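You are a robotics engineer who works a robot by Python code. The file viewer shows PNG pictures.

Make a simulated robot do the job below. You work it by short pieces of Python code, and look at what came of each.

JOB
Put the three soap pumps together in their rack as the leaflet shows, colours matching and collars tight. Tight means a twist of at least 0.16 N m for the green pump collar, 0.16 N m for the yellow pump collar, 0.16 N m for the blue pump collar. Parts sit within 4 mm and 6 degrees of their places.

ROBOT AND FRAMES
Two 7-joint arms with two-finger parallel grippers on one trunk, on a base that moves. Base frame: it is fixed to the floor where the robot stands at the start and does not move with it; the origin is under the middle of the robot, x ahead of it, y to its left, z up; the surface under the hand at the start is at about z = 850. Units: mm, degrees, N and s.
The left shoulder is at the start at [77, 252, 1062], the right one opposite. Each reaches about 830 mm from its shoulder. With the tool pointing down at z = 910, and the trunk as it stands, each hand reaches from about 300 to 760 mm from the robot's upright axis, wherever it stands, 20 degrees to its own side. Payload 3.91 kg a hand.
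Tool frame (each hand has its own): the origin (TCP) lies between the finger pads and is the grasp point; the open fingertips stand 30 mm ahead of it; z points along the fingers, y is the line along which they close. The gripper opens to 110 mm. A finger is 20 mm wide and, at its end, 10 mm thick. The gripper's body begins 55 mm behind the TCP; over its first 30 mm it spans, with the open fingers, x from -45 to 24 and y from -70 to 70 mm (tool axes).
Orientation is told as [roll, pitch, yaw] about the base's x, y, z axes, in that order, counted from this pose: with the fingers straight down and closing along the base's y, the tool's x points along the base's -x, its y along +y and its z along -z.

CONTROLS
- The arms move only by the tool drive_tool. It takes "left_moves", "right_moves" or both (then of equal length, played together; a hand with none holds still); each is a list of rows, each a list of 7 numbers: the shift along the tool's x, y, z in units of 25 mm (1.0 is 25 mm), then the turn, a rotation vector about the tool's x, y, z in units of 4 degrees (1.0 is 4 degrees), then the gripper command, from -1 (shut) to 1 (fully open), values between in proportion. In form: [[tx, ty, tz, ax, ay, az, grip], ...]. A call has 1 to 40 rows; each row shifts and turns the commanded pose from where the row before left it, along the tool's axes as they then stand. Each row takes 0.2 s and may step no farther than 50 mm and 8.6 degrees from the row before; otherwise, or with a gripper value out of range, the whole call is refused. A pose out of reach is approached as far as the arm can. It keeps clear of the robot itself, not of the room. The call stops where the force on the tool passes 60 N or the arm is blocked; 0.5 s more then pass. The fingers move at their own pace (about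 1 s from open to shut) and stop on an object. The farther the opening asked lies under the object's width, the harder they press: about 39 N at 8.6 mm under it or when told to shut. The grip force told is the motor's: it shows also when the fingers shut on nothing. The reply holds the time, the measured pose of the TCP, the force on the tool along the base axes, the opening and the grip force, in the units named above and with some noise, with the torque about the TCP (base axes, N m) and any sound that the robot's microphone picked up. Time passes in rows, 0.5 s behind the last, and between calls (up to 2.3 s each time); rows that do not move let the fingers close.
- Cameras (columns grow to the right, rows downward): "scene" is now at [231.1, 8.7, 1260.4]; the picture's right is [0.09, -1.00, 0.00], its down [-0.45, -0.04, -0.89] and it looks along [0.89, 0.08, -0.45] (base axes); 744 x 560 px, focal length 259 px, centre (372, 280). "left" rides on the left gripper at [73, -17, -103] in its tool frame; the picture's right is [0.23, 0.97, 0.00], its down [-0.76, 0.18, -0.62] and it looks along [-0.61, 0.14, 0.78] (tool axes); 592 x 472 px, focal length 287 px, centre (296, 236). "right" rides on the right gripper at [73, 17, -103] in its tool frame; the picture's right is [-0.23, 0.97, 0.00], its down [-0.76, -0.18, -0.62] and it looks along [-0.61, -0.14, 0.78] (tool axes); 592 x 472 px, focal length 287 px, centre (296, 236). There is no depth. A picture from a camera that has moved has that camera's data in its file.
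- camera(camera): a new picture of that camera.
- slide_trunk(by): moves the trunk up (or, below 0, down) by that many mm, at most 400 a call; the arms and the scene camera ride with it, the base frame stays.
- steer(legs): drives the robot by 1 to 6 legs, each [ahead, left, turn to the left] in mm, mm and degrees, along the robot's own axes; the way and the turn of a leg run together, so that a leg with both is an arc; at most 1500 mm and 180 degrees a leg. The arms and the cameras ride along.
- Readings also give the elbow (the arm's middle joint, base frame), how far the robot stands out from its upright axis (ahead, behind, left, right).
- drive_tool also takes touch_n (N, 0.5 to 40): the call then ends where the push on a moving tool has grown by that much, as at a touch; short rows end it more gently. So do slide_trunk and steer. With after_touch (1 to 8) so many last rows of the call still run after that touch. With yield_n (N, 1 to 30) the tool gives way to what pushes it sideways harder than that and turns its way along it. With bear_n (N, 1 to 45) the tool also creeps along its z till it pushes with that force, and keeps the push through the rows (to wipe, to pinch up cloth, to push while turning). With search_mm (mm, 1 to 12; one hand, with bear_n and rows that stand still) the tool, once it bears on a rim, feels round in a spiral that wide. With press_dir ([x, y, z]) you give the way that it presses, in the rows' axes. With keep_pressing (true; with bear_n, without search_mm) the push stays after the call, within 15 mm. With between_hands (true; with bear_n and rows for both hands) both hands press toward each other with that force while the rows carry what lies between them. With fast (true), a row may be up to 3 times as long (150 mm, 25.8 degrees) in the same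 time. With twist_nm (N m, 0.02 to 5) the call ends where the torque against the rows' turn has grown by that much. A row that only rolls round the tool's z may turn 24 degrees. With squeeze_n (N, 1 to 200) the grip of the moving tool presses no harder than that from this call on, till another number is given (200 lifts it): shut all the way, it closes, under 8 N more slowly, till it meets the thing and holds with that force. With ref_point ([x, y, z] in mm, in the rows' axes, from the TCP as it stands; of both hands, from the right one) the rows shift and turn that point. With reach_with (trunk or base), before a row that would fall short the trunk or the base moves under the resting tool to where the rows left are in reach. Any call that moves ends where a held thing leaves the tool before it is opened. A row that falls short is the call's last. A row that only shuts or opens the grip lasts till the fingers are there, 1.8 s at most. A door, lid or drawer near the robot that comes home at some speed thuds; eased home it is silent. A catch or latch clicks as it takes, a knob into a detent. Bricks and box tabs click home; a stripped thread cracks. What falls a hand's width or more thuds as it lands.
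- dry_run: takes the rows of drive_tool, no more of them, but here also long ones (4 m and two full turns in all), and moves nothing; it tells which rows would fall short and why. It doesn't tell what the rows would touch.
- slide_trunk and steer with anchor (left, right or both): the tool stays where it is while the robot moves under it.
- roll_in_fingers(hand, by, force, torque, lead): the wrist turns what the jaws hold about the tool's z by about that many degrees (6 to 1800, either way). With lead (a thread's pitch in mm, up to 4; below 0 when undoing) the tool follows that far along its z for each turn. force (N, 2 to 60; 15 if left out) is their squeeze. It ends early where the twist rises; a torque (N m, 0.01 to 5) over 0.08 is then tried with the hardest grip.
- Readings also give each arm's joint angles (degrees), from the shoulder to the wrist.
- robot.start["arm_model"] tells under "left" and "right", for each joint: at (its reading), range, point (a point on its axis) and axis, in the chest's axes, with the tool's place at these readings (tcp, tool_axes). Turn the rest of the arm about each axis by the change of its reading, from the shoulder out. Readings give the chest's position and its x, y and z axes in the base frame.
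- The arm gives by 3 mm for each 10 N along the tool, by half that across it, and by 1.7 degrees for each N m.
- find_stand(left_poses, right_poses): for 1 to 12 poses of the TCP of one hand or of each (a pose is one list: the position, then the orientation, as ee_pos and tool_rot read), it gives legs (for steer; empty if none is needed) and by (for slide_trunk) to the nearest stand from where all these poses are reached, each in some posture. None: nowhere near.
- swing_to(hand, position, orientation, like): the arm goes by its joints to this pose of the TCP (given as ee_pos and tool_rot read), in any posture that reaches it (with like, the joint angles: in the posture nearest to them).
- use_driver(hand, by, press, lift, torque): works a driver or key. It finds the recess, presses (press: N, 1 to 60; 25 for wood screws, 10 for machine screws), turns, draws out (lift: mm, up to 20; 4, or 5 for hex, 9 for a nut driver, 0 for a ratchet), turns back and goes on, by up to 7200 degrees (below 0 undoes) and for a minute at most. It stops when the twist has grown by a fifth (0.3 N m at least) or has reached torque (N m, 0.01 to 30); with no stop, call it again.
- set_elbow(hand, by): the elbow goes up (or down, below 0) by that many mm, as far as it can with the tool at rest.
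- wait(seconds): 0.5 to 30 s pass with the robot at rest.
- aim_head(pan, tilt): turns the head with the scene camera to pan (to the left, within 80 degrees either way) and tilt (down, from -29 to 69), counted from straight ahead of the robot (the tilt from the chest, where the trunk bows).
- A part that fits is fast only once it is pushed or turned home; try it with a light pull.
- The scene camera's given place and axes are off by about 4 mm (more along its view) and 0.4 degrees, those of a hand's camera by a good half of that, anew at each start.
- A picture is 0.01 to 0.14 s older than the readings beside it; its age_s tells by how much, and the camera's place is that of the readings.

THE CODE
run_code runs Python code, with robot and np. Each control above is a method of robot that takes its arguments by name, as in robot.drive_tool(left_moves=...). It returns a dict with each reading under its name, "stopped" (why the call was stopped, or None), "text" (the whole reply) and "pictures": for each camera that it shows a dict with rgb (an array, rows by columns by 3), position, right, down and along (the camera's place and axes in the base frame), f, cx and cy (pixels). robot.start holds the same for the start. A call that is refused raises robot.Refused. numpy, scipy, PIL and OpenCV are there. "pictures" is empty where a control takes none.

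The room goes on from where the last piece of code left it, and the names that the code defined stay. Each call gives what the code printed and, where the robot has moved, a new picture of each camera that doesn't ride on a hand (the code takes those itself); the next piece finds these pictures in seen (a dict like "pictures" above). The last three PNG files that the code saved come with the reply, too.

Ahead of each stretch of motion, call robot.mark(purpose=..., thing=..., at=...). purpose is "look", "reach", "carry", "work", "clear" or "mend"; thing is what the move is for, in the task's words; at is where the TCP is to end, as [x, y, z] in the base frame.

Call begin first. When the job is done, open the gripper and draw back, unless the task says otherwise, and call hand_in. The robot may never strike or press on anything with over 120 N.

Request:
begin()

```text
The code runs in /workdir/runs/start0.
time: 0.0
left_ee_pos: [327.8, 349.5, 1079.9]
left_tool_rot: [0.0, 0.0, 0.2]
left_contact_force: [0.4, -0.7, 0.5]
left_torque: [0.0, -0.01, 0.0]
left_width: 110.1
left_grasp_force: 0.1
left_joint angles: [31.1, 112.4, 32.9, 127.0, 127.1, -99.1, 47.0]
left_elbow: [107.9, 554.7, 1201.9]
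right_ee_pos: [365.0, -28.3, 1172.9]
right_tool_rot: [0.0, -0.1, 0.0]
right_contact_force: [-0.1, -0.1, -0.6]
right_torque: [-0.02, -0.02, 0.01]
right_width: 110.0
right_grasp_force: 0.0
right_joint angles: [148.1, 13.1, -64.6, 96.4, -58.4, 115.2, -83.7]
right_elbow: [370.8, -303.4, 1216.5]
trunk travel left (down, up): [-325.0, 189.0]
robot x, y, heading: [-2.9, -3.0, -0.0]
stands out: [445.0, 311.0, 632.0, 369.0]
chest position: [60.9, -1.1, 1072.8]
chest axes: [[0.8457, 0.0, -0.5337], [0.0, 1.0, 0.0], [0.5337, 0.0, 0.8457]]
head pan, tilt: [5.4, 26.5]
at 0 s; pictures: scene
```

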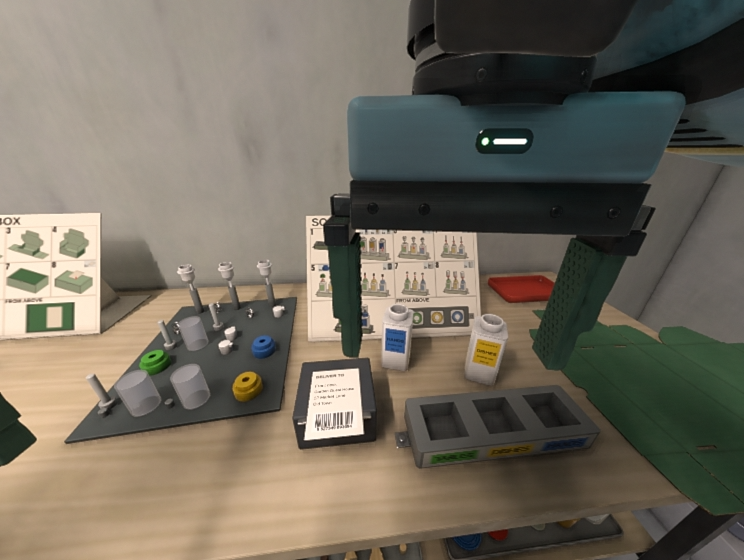

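```python
from PIL import Image
import json
def save(p,name,scale=2,crop=None):
    im=Image.fromarray(p['rgb'])
    if crop: im=im.crop(crop)
    im=im.resize((int(im.width*scale),int(im.height*scale)),Image.LANCZOS)
    im.save(name)
print({k:(v if k not in('pictures',) else list(v.keys())) for k,v in robot.start.items() if k!='text'})
l=robot.camera(camera='left'); r=robot.camera(camera='right')
print(l.keys())
pl=l['pictures']['left']; pr=r['pictures']['right']
for p in (pl,pr): print({k:v for k,v in p.items() if k!='rgb'})
save(pl,'l.png');save(pr,'r.png')
s=robot.start['pictures']['scene']
save(s,'s.png',4,(290,200,520,400))
```

```text
{'stopped': None, 'time': 0.0, 'left_ee_pos': [327.8, 349.5, 1079.9], 'left_tool_rot': [0.0, 0.0, 0.2], 'left_contact_force': [0.4, -0.7, 0.5], 'left_torque': [0.0, -0.01, 0.0], 'left_width': 110.1, 'left_grasp_force': 0.1, 'left_joint angles': [31.1, 112.4, 32.9, 127.0, 127.1, -99.1, 47.0], 'left_elbow': [107.9, 554.7, 1201.9], 'right_ee_pos': [365.0, -28.3, 1172.9], 'right_tool_rot': [0.0, -0.1, 0.0], 'right_contact_force': [-0.1, -0.1, -0.6], 'right_torque': [-0.02, -0.02, 0.01], 'right_width': 110.0, 'right_grasp_force': 0.0, 'right_joint angles': [148.1, 13.1, -64.6, 96.4, -58.4, 115.2, -83.7], 'right_elbow': [370.8, -303.4, 1216.5], 'trunk travel left (down, up)': [-325.0, 189.0], 'robot x, y, heading': [-2.9, -3.0, -0.0], 'stands out': [445.0, 311.0, 632.0, 369.0], 'chest position': [60.9, -1.1, 1072.8], 'chest axes': [[0.8457, 0.0, -0.5337], [0.0, 1.0, 0.0], [0.5337, 0.0, 0.8457]], 'head pan, tilt': [5.4, 26.5], 'pictures': ['scene', 'right', 'left'], 'arm_model': {'left': {'at': [31.09, 112.45, 32.86, 126.96, 127.14, -99.06, 46.98], 'range': [[-66.0, 170.0], [-23.0, 147.0], [-147.0, 147.0], [2.0, 144.0], [-164.0, 164.0], [-115.0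, 115.0], [-172.0, 172.0]], 'point': [[20.0, 182.0, 0.0], [20.0, 252.0, 0.0], [0.3, 344.3, 32.6], [-31.8, 553.4, 134.7], [19.6, 500.9, 206.6], [121.2, 350.2, 309.6], [150.5, 350.2, 263.1]], 'axis': [[0.0, -1.0, 0.0], [0.8564, 0.0, 0.5164], [0.1972, -0.9242, -0.327], [0.8656, 0.3208, -0.3846], [-0.4864, 0.7212, -0.4932], [-0.6176, -0.6831, -0.3899], [-0.5338, 0.0, 0.8456]], 'slides': [False, False, False, False, False, False, False], 'tcp': [222.6, 350.2, 149.0], 'tool_axes': [[-0.8456, -0.0011, -0.5338], [-0.0009, 1.0, -0.0006], [0.5338, 0.0, -0.8456]]}, 'right': {'at': [148.1, 13.12, -64.59, 96.43, -58.42, 115.16, -83.69], 'range': [[-66.0, 170.0], [-23.0, 147.0], [-147.0, 147.0], [2.0, 144.0], [-164.0, 164.0], [-115.0, 115.0], [-172.0, 172.0]], 'point': [[20.0, -182.0, 0.0], [20.0, -252.0, 0.0], [71.4, -274.7, 82.5], [183.6, -301.2, 287.2], [167.4, -216.5, 343.2], [102.2, -28.6, 407.1], [131.7, -28.6, 360.6]], 'axis': [[0.0, -1.0, 0.0], [0.849, 0.0, -0.5285], [0.5147, -0.227, 0.8268], [-0.8183, -0.4179, 0.3946], [-0.312, 0.8996, 0.3057], [-0.8398, -0.1106, -0.5315], [0.5347, 0.0, -0.845]], 'slides': [False, False, False, False, False, False, False], 'tcp': [203.9, -28.6, 246.5], 'tool_axes': [[-0.845, -0.0007, -0.5347], [-0.0006, 1.0, -0.0004], [0.5347, 0.0, -0.845]]}}}
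dict_keys(['stopped', 'text', 'taken', 'pictures'])
{'position': array([ 254.7,  332.3, 1182.8]), 'right': array([-2.287e-01,  9.735e-01,  4.000e-04]), 'down': array([0.7615, 0.1787, 0.6231]), 'along': array([ 0.6065,  0.1428, -0.7822]), 'f': 287.1, 'cx': 296.0, 'cy': 236.0, 'age_s': 0.099}
{'position': array([ 292. ,  -11.5, 1275.6]), 'right': array([ 2.250e-01,  9.744e-01, -3.000e-04]), 'down': array([ 0.7611, -0.1755,  0.6244]), 'along': array([ 0.6083, -0.1407, -0.7812]), 'f': 287.1, 'cx': 296.0, 'cy': 236.0, 'age_s': 0.098}
at 0 s; pictures: l.png, r.png, s.png
```

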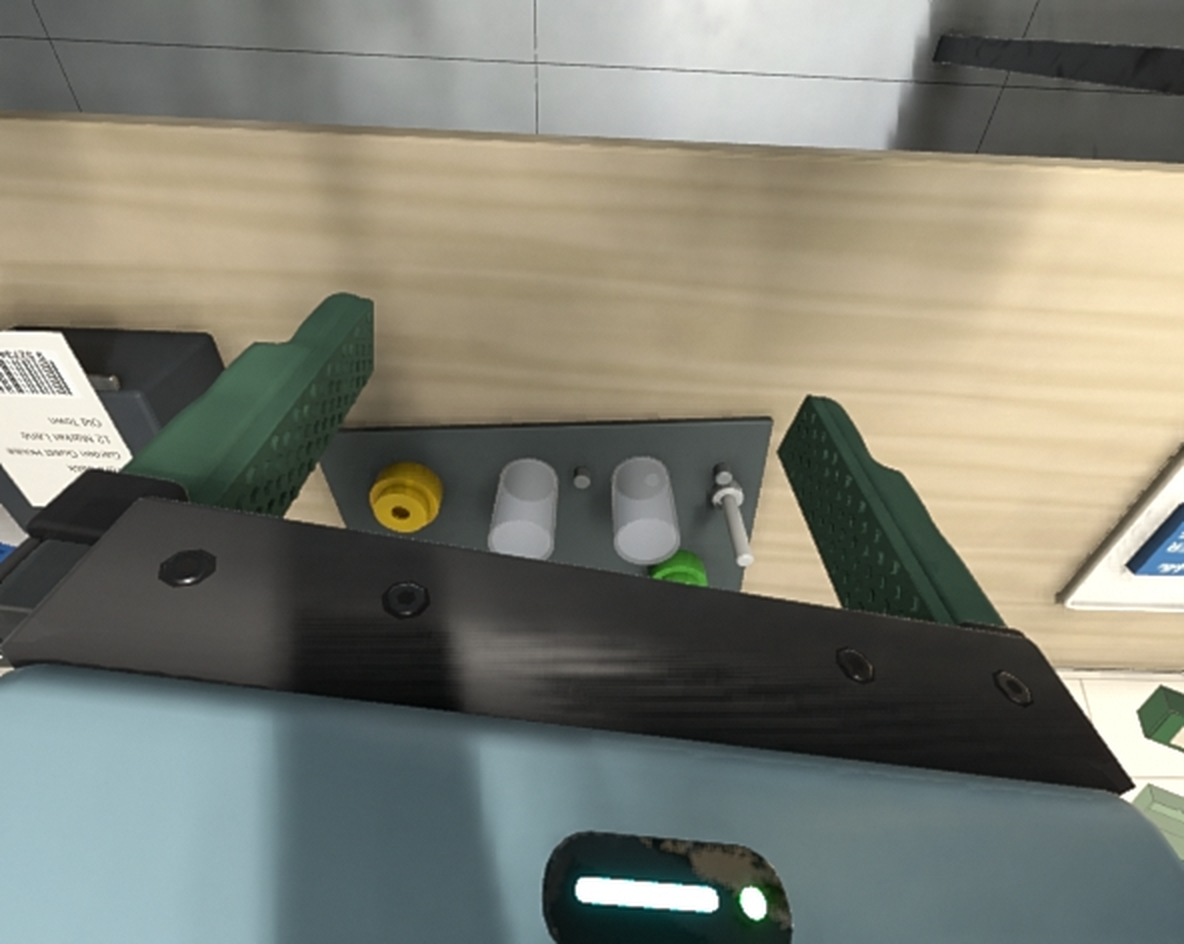

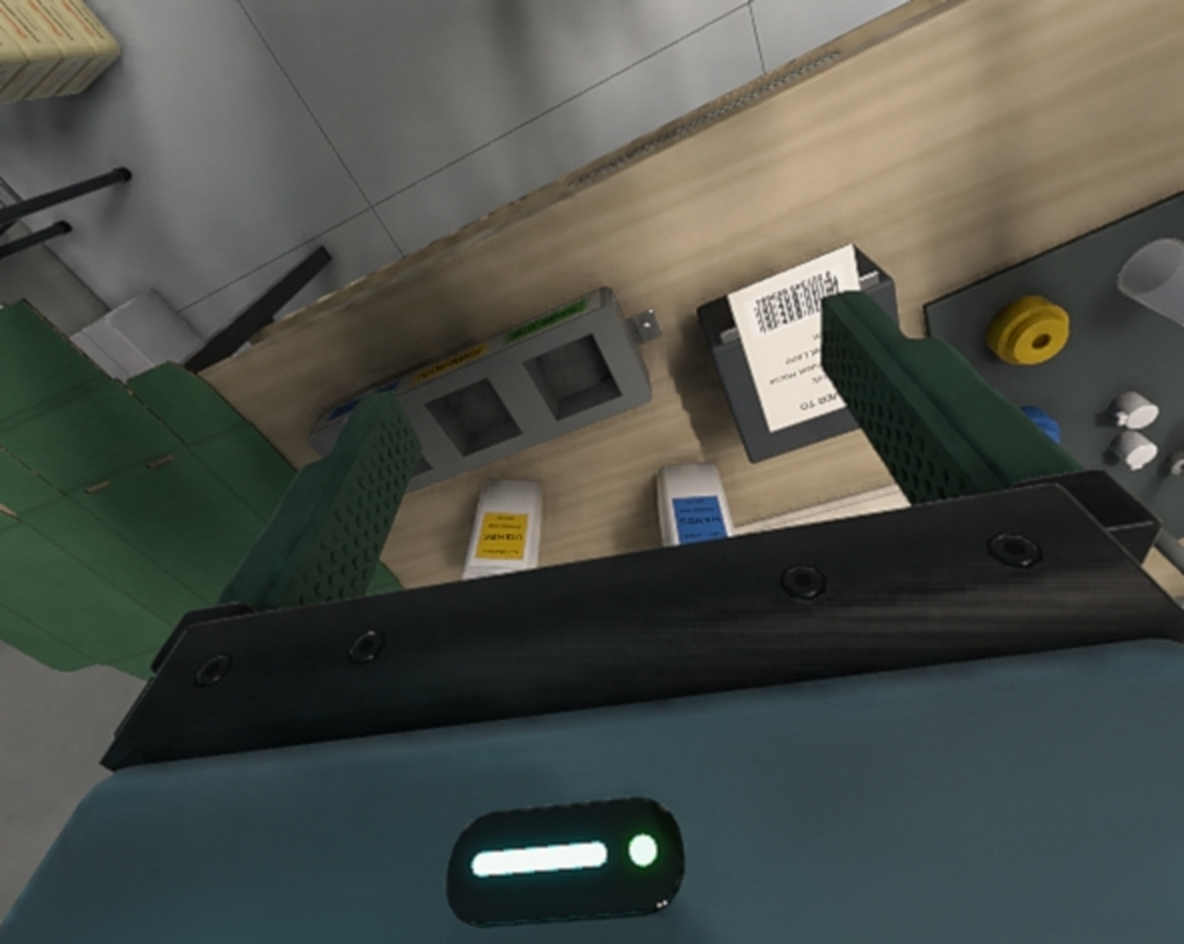

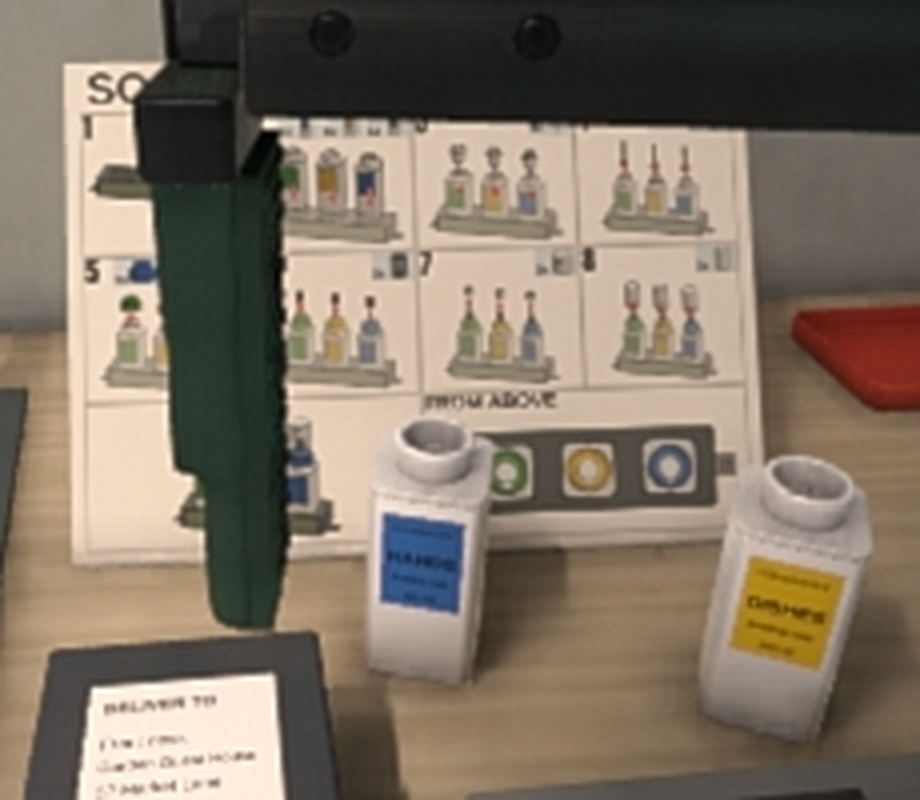

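```python
save(s,'s1.png',5,(50,240,310,450))
save(s,'s2.png',4,(370,280,744,520))
def ray(p,u,v):
    d=np.array(p['along'])+np.array(p['right'])*(u-p['cx'])/p['f']+np.array(p['down'])*(v-p['cy'])/p['f']
    return np.array(p['position']),d/np.linalg.norm(d)
def onz(p,u,v,z):
    o,d=ray(p,u,v); return o+d*(z-o[2])/d[2]
def proj(p,X):
    d=np.array(X,float)-np.array(p['position']); z=d@p['along']
    return np.array([p['cx']+p['f']*(d@p['right'])/z,p['cy']+p['f']*(d@p['down'])/z])
def tri(obs):
    A=np.zeros((3,3));b=np.zeros(3)
    for p,u,v in obs:
        o,d=ray(p,u,v);M=np.eye(3)-np.outer(d,d);A+=M;b+=M@o
    X=np.linalg.solve(A,b)
    return X,[np.round(proj(p,X)-[u,v],1) for p,u,v in obs]
print({k:v for k,v in s.items() if k!='rgb'})
for n,(u,v) in dict(matFL=(66,443),matFR=(281,411),matBR=(297,297),leafL=(308,340),leafR=(481,335),bottleB=(395,370),bottleY=(481,383),rackL=(418,467),rackR=(592,447),edge1=(330,555),edge2=(690,500)).items():
    print(n,onz(s,u,v,850).round())
print(tri([(s,247,378),(pl,200,256.5),(pr,521,170)]))
print(tri([(s,281,411),(pr,462,152)]))
print(tri([(s,66,443),(pl,386,209)]))
```

```text
{'position': array([ 231.1,    8.7, 1260.4]), 'right': array([ 0.0942, -0.9956,  0.    ]), 'down': array([-0.445 , -0.0421, -0.8946]), 'along': array([ 0.8906,  0.0842, -0.447 ]), 'f': 258.7, 'cx': 372.0, 'cy': 280.0, 'age_s': 0.091}
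matFL [434. 510. 850.]
matFR [519. 197. 850.]
matBR [908. 309. 850.]
leafL [710. 210. 850.]
leafR [ 769. -213.  850.]
bottleB [634.  -2. 850.]
bottleY [ 616. -171.  850.]
rackL [451. -38. 850.]
rackR [ 505. -308.  850.]
edge1 [349.  68. 850.]
edge2 [ 444. -391.  850.]
(array([546.37395635, 265.05841293, 891.64940982]), [array([0.1, 1. ]), array([-0.1,  0.3]), array([0.7, 0.6])])
(array([519.56030599, 197.44798928, 849.93787536]), [array([-0.1, -0.1]), array([-0.2, -0. ])])
(array([429.19785029, 495.93044566, 862.70176071]), [array([ 0.7, -1.2]), array([ 0.2, -1.2])])
at 0 s; pictures: s1.png, s2.png
```

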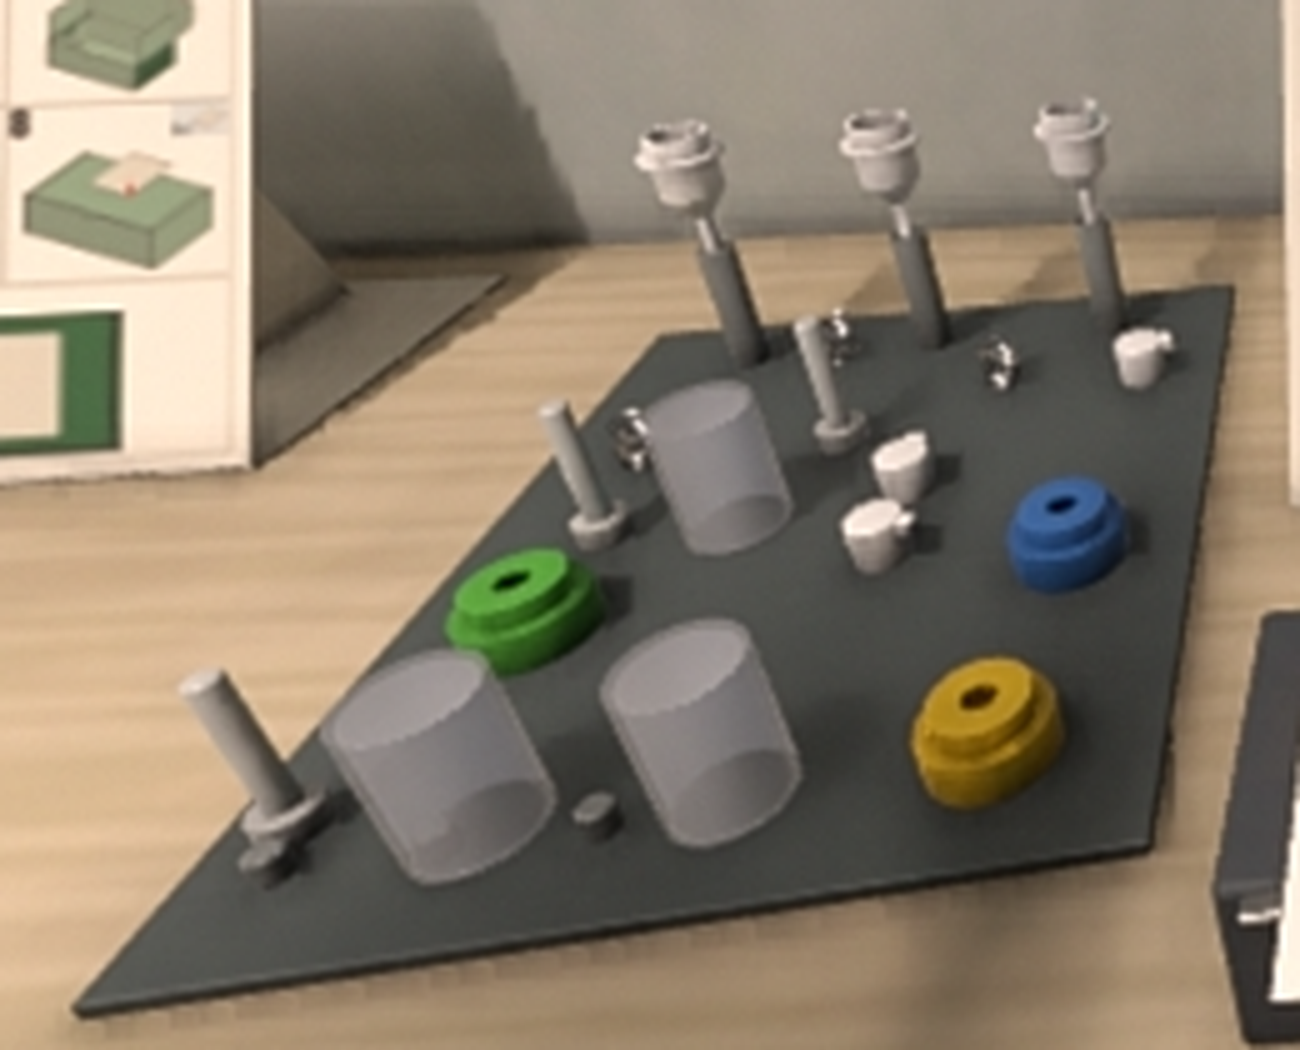

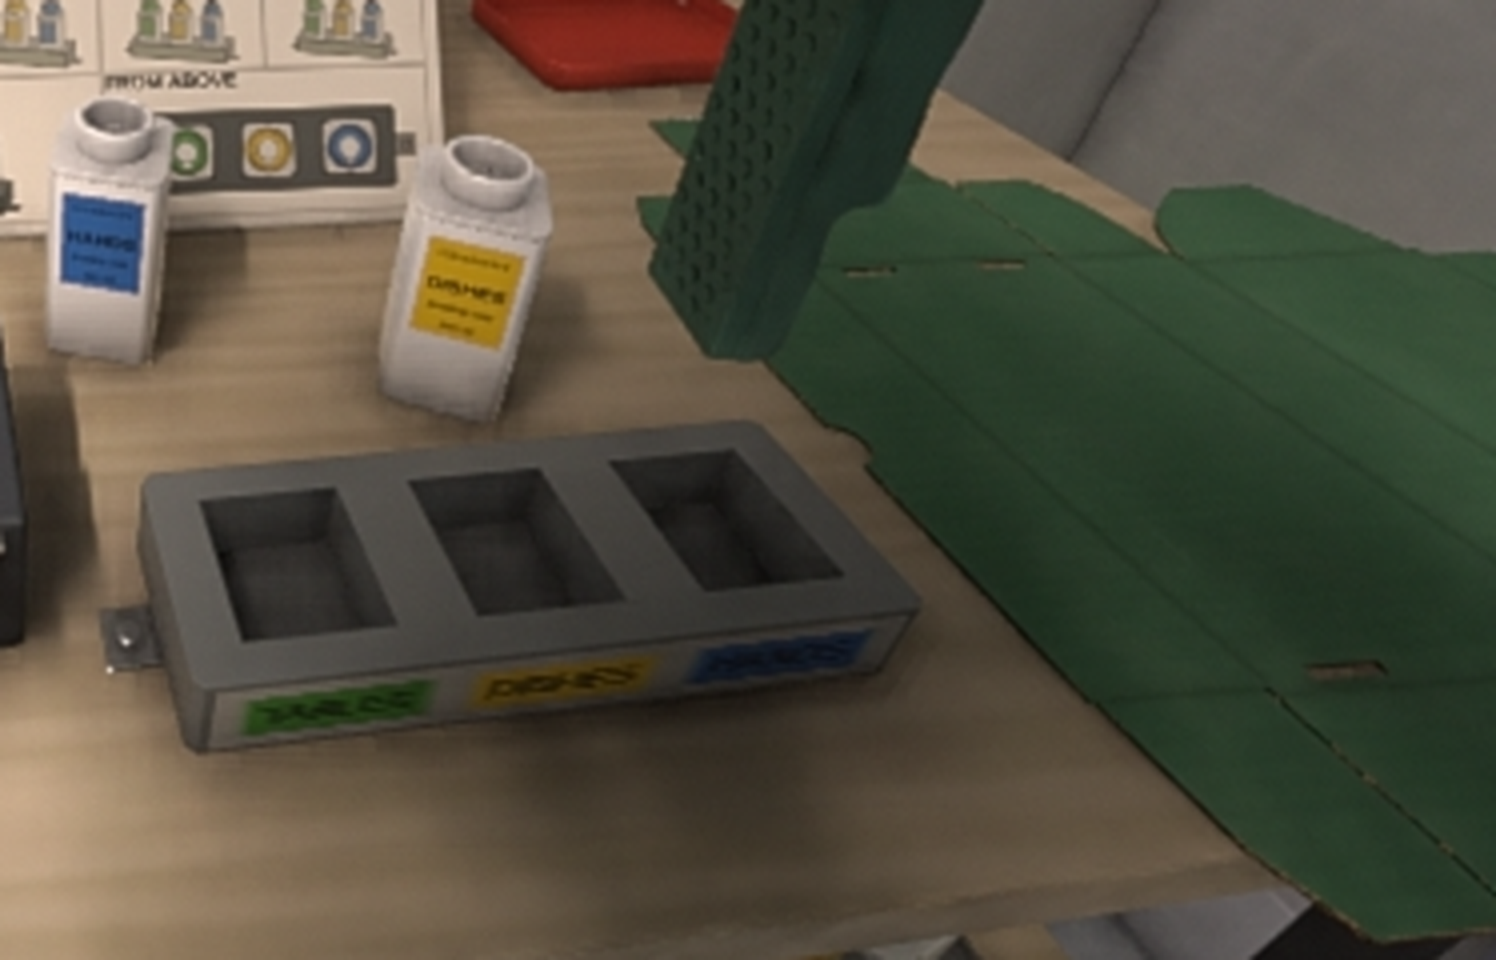

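```python
from scipy.spatial.transform import Rotation as Rot, Slerp
import cv2
np.set_printoptions(precision=2,suppress=True,linewidth=160)
R0=np.diag([-1.,1,-1])
def RM(rpy): return Rot.from_euler('xyz',rpy,degrees=True).as_matrix()@R0
def RPY(R): return Rot.from_matrix(R@R0.T).as_euler('xyz',degrees=True)
ST=dict(robot.start)
GR={'left':1.0,'right':1.0}
def upd(r):
    global ST
    for k,v in r.items():
        if k!='pictures': ST[k]=v
    return r
def pose(h): return np.array(ST[h+'_ee_pos'],float),RM(ST[h+'_tool_rot'])
def g_of(w): return float(np.clip(w/55.-1,-1,1))
def rows_from(p0,Ra,samples):
    rows=[];p=p0.copy();R=Ra.copy()
    for q,Rq,g in samples:
        t=R.T@(q-p)/25.; a=Rot.from_matrix(R.T@Rq).as_rotvec(degrees=True)/4.
        rows.append([*map(float,t),*map(float,a),float(g)]);p=q;R=Rq
    return rows
def show(r,h):
    print('t',r.get('time'),'stopped',r.get('stopped'),'pos',r[h+'_ee_pos'],'rot',r[h+'_tool_rot'],'F',r[h+'_contact_force'],'T',r[h+'_torque'],'w',r[h+'_width'],'gf',r[h+'_grasp_force'],'q',r[h+'_joint angles'])
def path(h,wps,step=40,astep=7,blend=40,start=None,g0=None,ease=True):
    """wps: list of (pos, rpy or R or None, grip or None). Rounded corners, eased ends."""
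    p0,Ra=pose(h) if start is None else start
    P=[p0];Rs=[Ra];G=[GR[h] if g0 is None else g0]
    for w in wps:
        P.append(np.array(w[0],float))
        o=w[1] if len(w)>1 else None
        Rs.append(Rs[-1] if o is None else (np.array(o) if np.ndim(o)==2 else RM(o)))
        G.append(G[-1] if len(w)<3 or w[2] is None else w[2])
    # cost parameter in rows
    c=[0]
    for i in range(1,len(P)):
        a=np.degrees(Rot.from_matrix(Rs[i-1].T@Rs[i]).magnitude())
        c.append(c[-1]+max(np.linalg.norm(P[i]-P[i-1])/step,a/astep,1e-3))
    c=np.array(c);P=np.array(P)
    sl=Slerp(c,Rot.from_matrix(Rs))
    def lin(t): return np.array([np.interp(t,c,P[:,k]) for k in range(3)])
    def pos(t):
        for i in range(1,len(P)-1):
            b=min(blend/step,(c[i]-c[i-1])/2,(c[i+1]-c[i])/2)
            if b>1e-6 and abs(t-c[i])<b:
                u=(t-c[i]+b)/(2*b)
                return (1-u)**2*lin(c[i]-b)+2*u*(1-u)*P[i]+u*u*lin(c[i]+b)
        return lin(t)
    T=c[-1]
    if ease:
        n=int(np.ceil(T+1.5))
        w=np.ones(n); 
        if n>=3: w[0]=0.55;w[-1]=0.35
        if n>=5: w[-2]=0.7
        ts=np.cumsum(w)/w.sum()*T
    else:
        n=max(1,int(np.ceil(T)));ts=np.arange(1,n+1)/n*T
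    ts=np.minimum(ts,T)
    smp=[(pos(t),sl(t).as_matrix(),np.interp(t,c,G)) for t in ts]
    return rows_from(p0,Ra,smp)
def go(h,wps,step=40,astep=7,blend=40,hold=0,quiet=False,ease=True,**kw):
    rows=path(h,wps,step,astep,blend,ease=ease)
    rows+= [[0,0,0,0,0,0,rows[-1][6]]]*hold
    while rows:
        part,rows=rows[:40],rows[40:]
        r=upd(robot.drive_tool(**{h+'_moves':part},**kw)); GR[h]=part[-1][6]
        if r['stopped']: break
    if not quiet: show(r,h)
    return r
def dry(h,wps,**k):
    rows=path(h,wps,**k)
    r=robot.dry_run(**{h+'_moves':rows[:40]});print(len(rows),r['text']);return r
def cam(c):
    return robot.camera(camera=c)['pictures'][c]
# leaflet plane
A=onz(s,308,340,850);B=onz(s,481,335,850)
o,d=ray(s,306,216)
for t in range(560,700,20): X=o+d*t; print(t,X,np.linalg.norm(X-A),(X-A)@(B-A)/np.linalg.norm(B-A))
dry('right',[([670,-10,1115],[0,-45,14])])
```

```text
560 [ 746.45  192.65 1141.31] 294.0592796424424 22.020064972576822
580 [ 764.85  199.22 1137.06] 292.40462719397215 18.06199167439623
600 [ 783.26  205.79 1132.81] 292.1131151883798 14.103918376215592
620 [ 801.66  212.36 1128.56] 293.1888096869888 10.145845078035004
640 [ 820.07  218.93 1124.3 ] 295.6167860360555 6.187771779854414
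660 [ 838.47  225.5  1120.05] 299.3641432217638 2.229698481673824
680 [ 856.88  232.07 1115.8 ] 304.3821550411824 -1.7283748165067676
10 every row is in reach
at 0 s; pictures: scene
```

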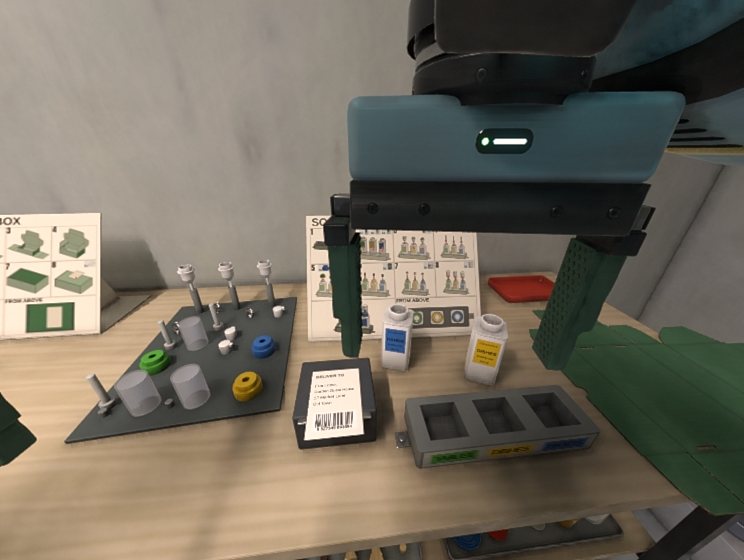

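```python
Rl=Rot.from_euler('z',8,degrees=True).as_matrix()@Rot.from_euler('y',-54,degrees=True).as_matrix()@Rot.from_euler('z',13,degrees=True).as_matrix()@R0
tcp=np.array([545,-25,1135])-Rl@np.array([73,17,-103])
print(tcp,RPY(Rl))
d=dry('right',[(tcp,Rl)])
if 'every row' in d['text']:
    robot.mark(purpose='look',thing='leaflet',at=tcp.tolist())
    r=go('right',[(tcp,Rl)])
    p1=cam('right')
    Image.fromarray(p1['rgb'][::-1,::-1]).resize((592*3,472*3),Image.LANCZOS).save('r.png')
```

```text
[ 671.17   -7.41 1135.1 ] [-17.2  -52.03  29.44]
10 every row is in reach
t 2.5 stopped None pos [670.0, -9.2, 1134.1] rot [-17.1, -52.0, 29.4] F [1.3, 0.0, 0.2] T [0.03, 0.0, 0.03] w 110.0 gf 0.0 q [143.4, 13.6, -87.6, 80.8, -118.1, 74.0, -129.1]
at 2 s; pictures: scene, r.png
```

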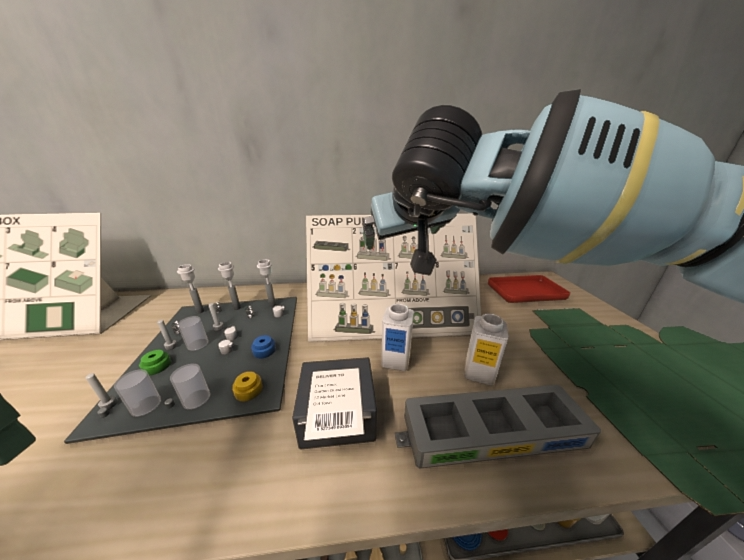

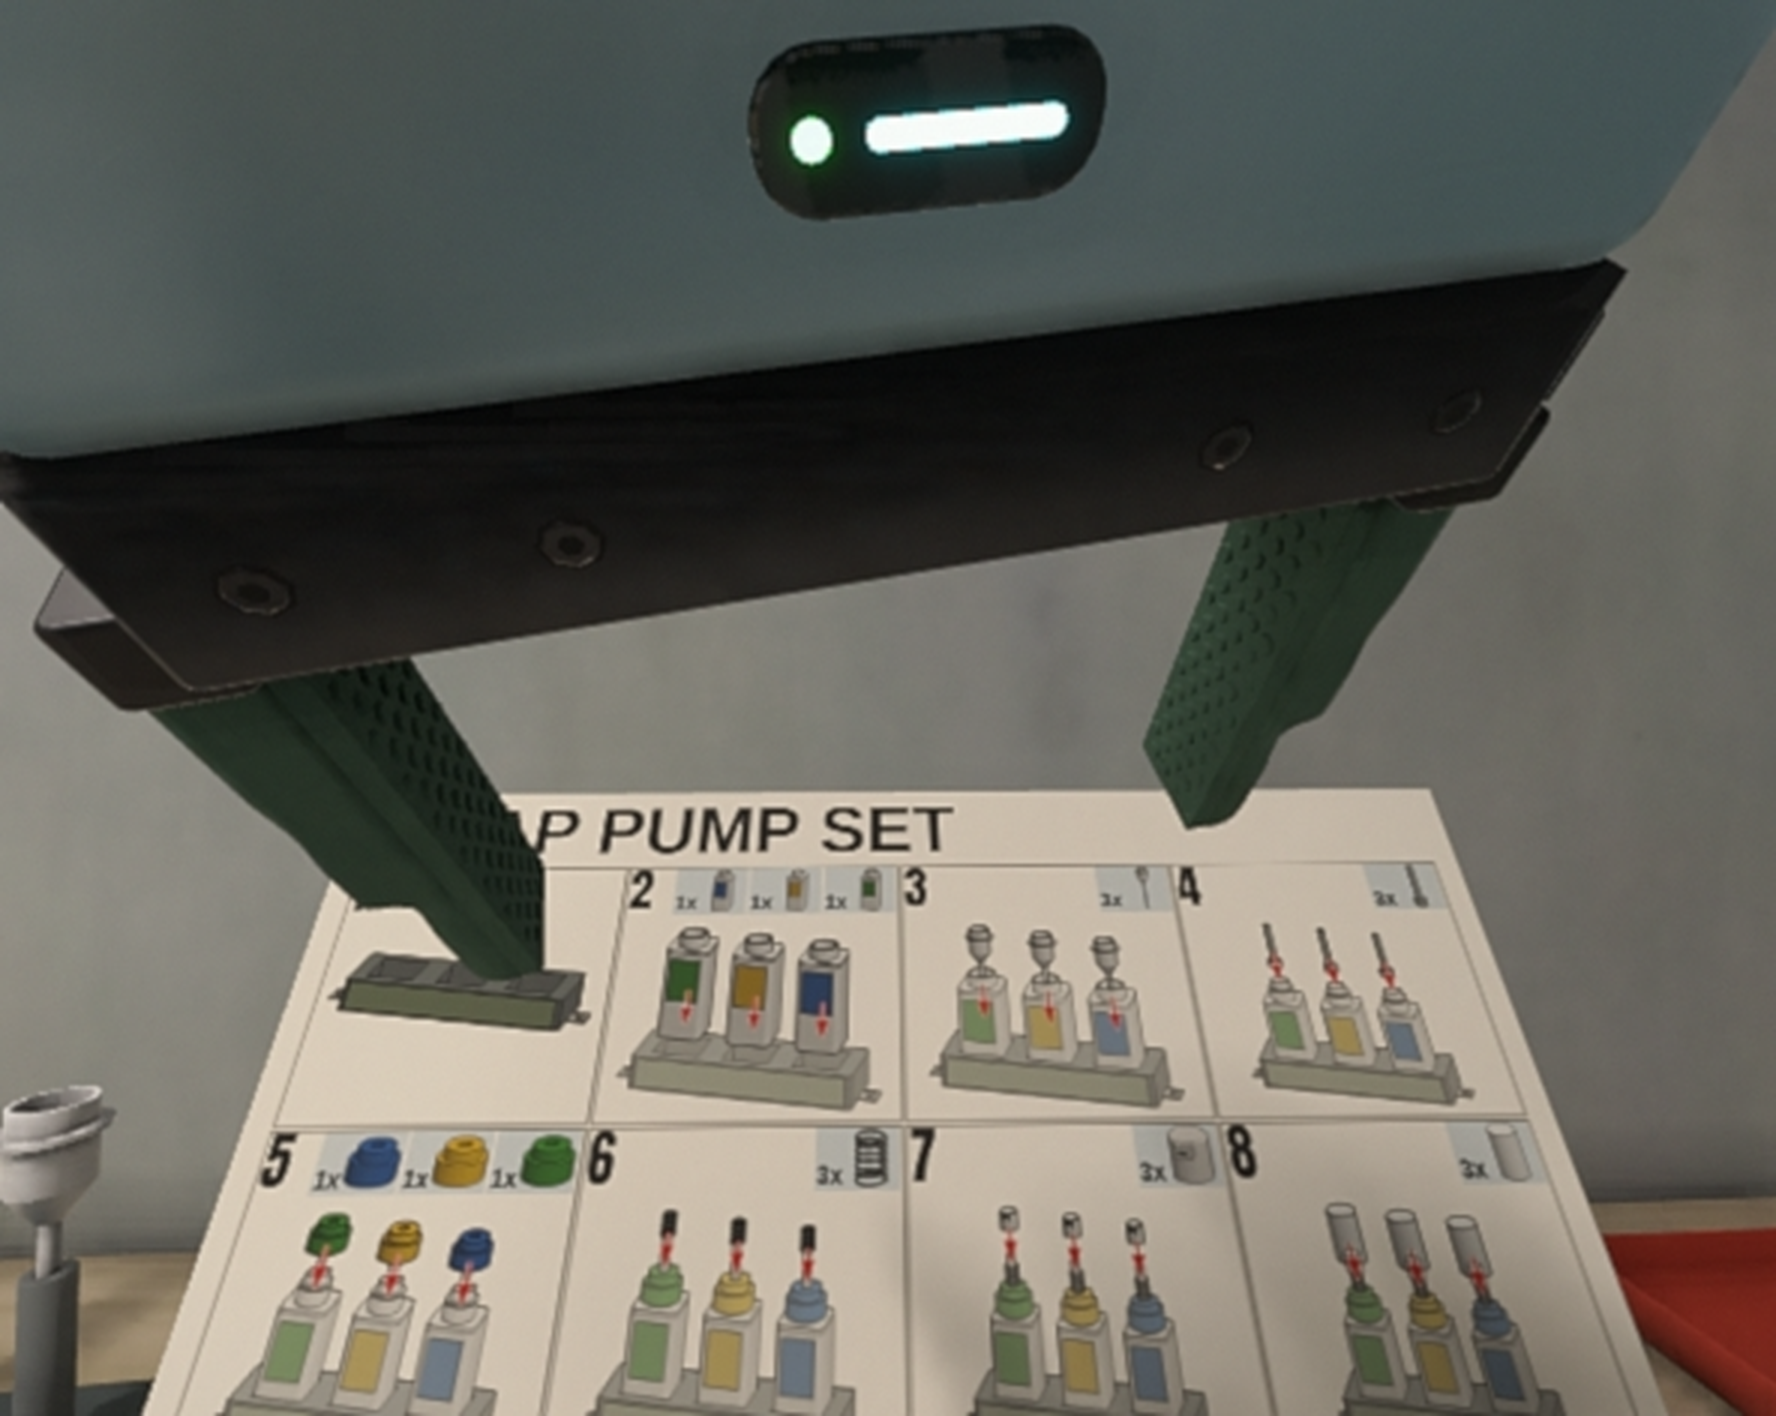

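```python
def camavg(c,n=6):
    ps=[cam(c) for _ in range(n)]
    p=dict(ps[-1]); p['rgb']=np.mean([q['rgb'].astype(float) for q in ps],0).round().astype(np.uint8)
    for k in('position','right','down','along'): p[k]=np.mean([q[k] for q in ps],0)
    return p
p1=camavg('right',8)
im=Image.fromarray(p1['rgb'][::-1,::-1])
im.crop((190,280,520,380)).resize((330*6,600),Image.BICUBIC).save('a.png')
im.crop((270,370,560,472)).resize((290*7,102*7),Image.BICUBIC).save('b.png')
s1=camavg('scene',6)
save(s1,'c.png',8,(300,280,520,400))
```

```text
at 2 s; pictures: a.png, c.png
```

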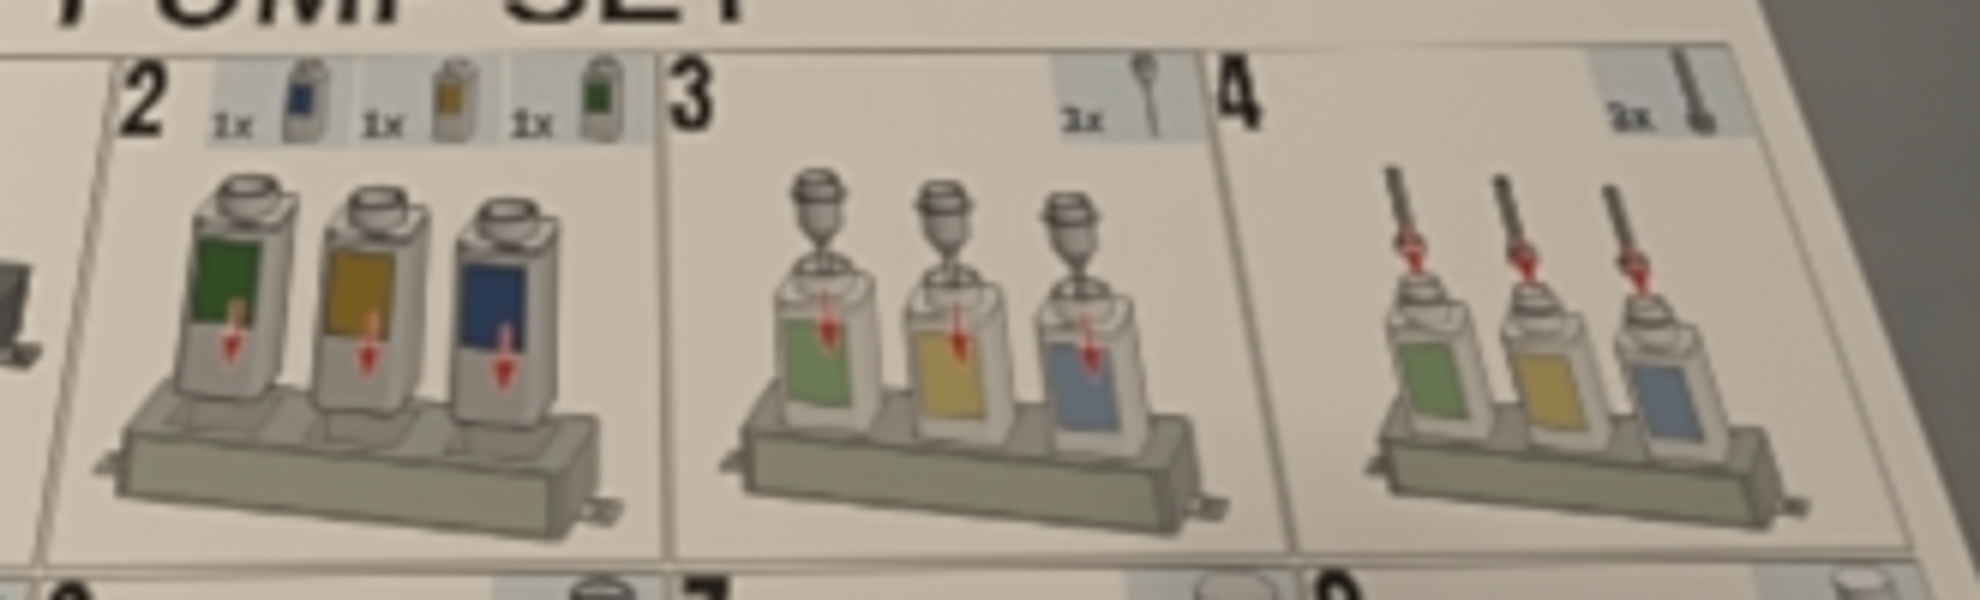

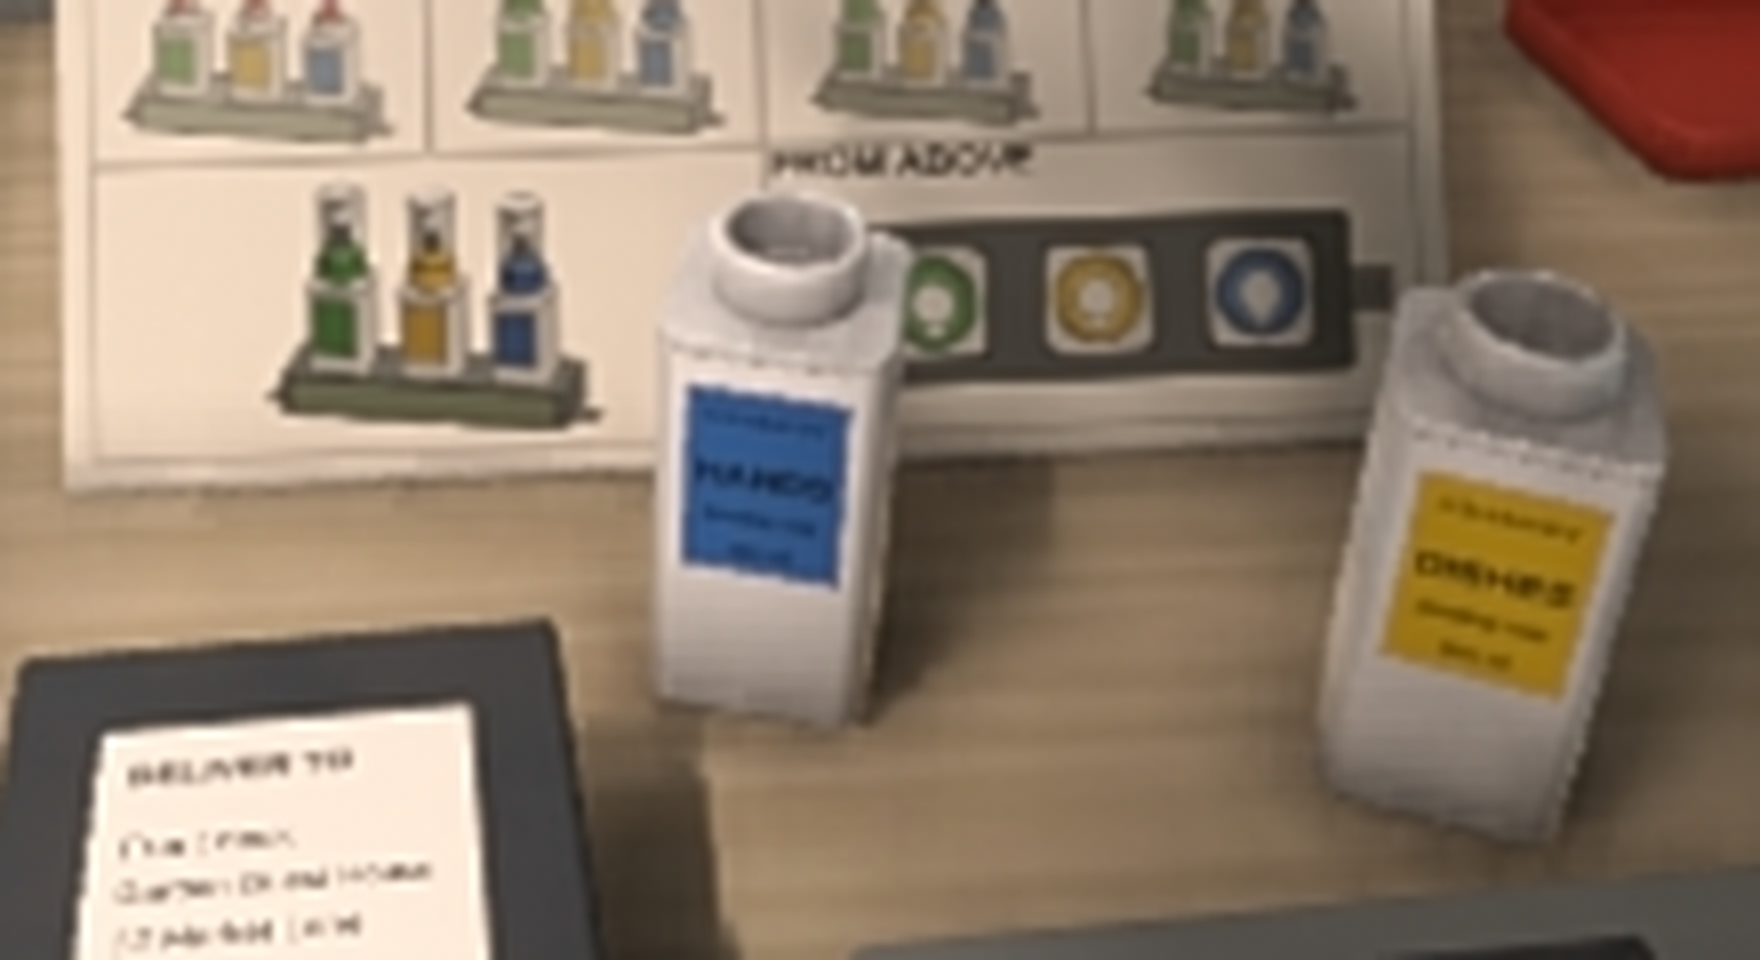

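```python
save(s1,'c.png',4,(300,470,744,560))
robot.mark(purpose='look',thing='green bottle',at=ST['left_ee_pos'])
r=upd(robot.aim_head(pan=42,tilt=35))
s2=camavg('scene',4)
save(s2,'a.png',2.4)
```

```text
at 4 s; pictures: scene, c.png, a.png
```

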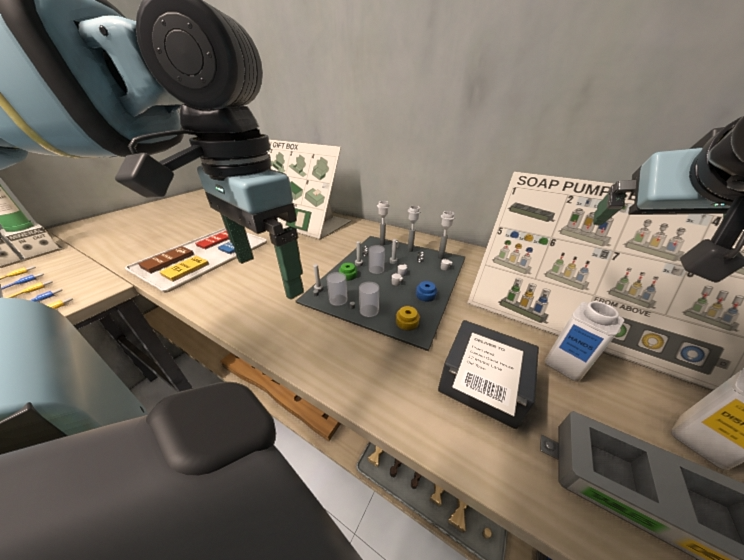

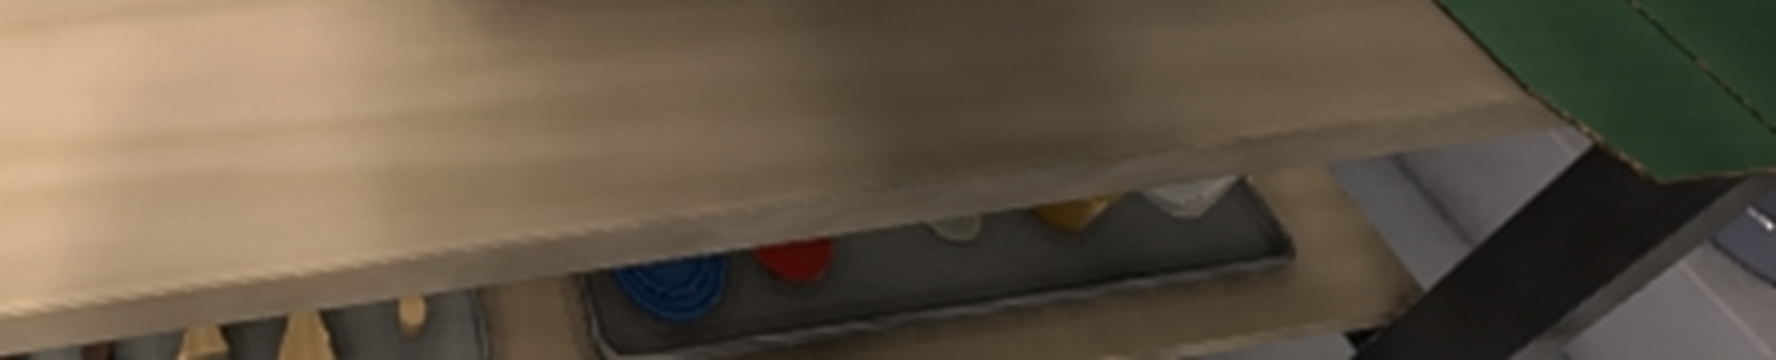

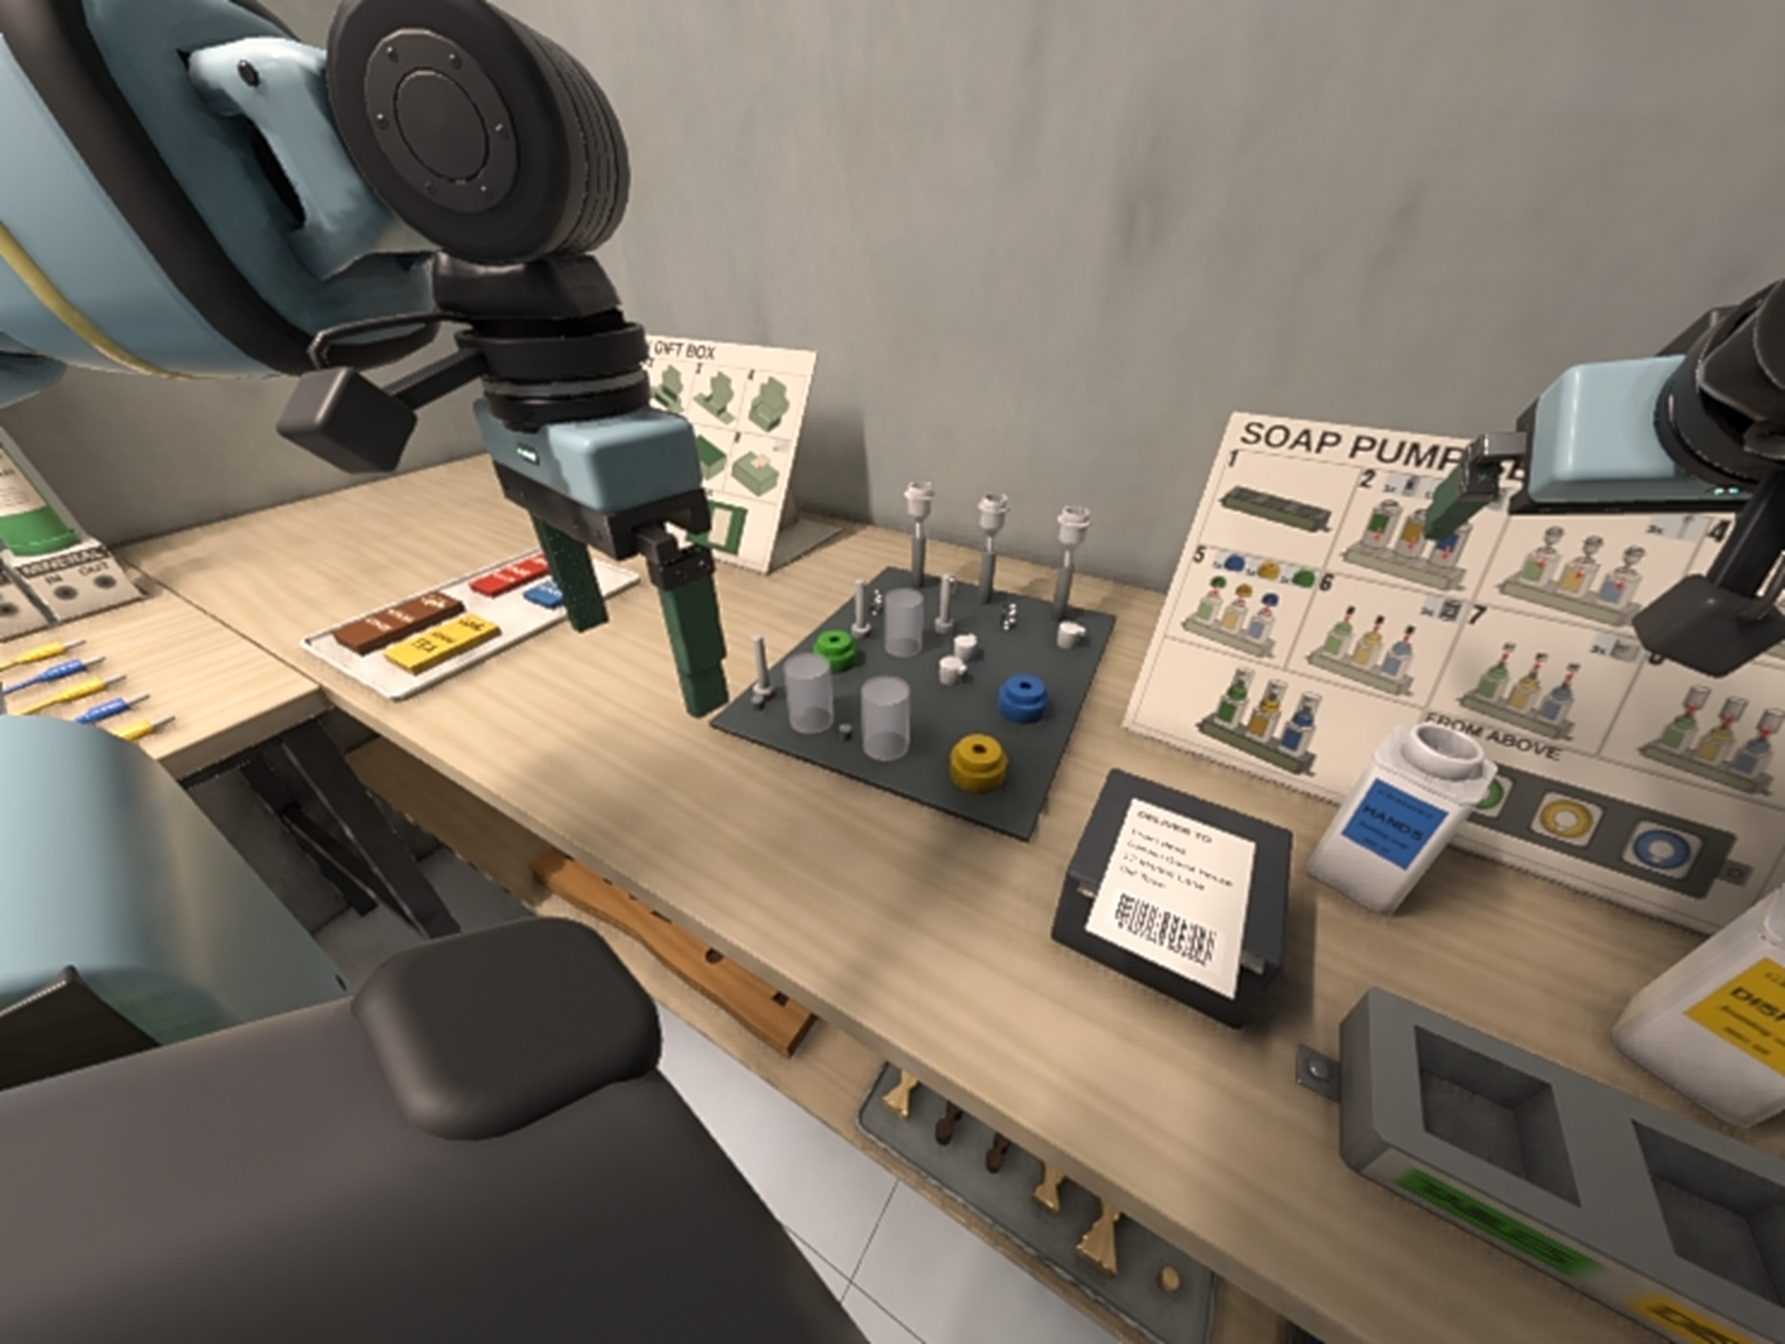

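```python
r=upd(robot.aim_head(pan=-40,tilt=42))
s3=camavg('scene',4)
save(s3,'a.png',2.4)
```

```text
at 6 s; pictures: scene, a.png
```

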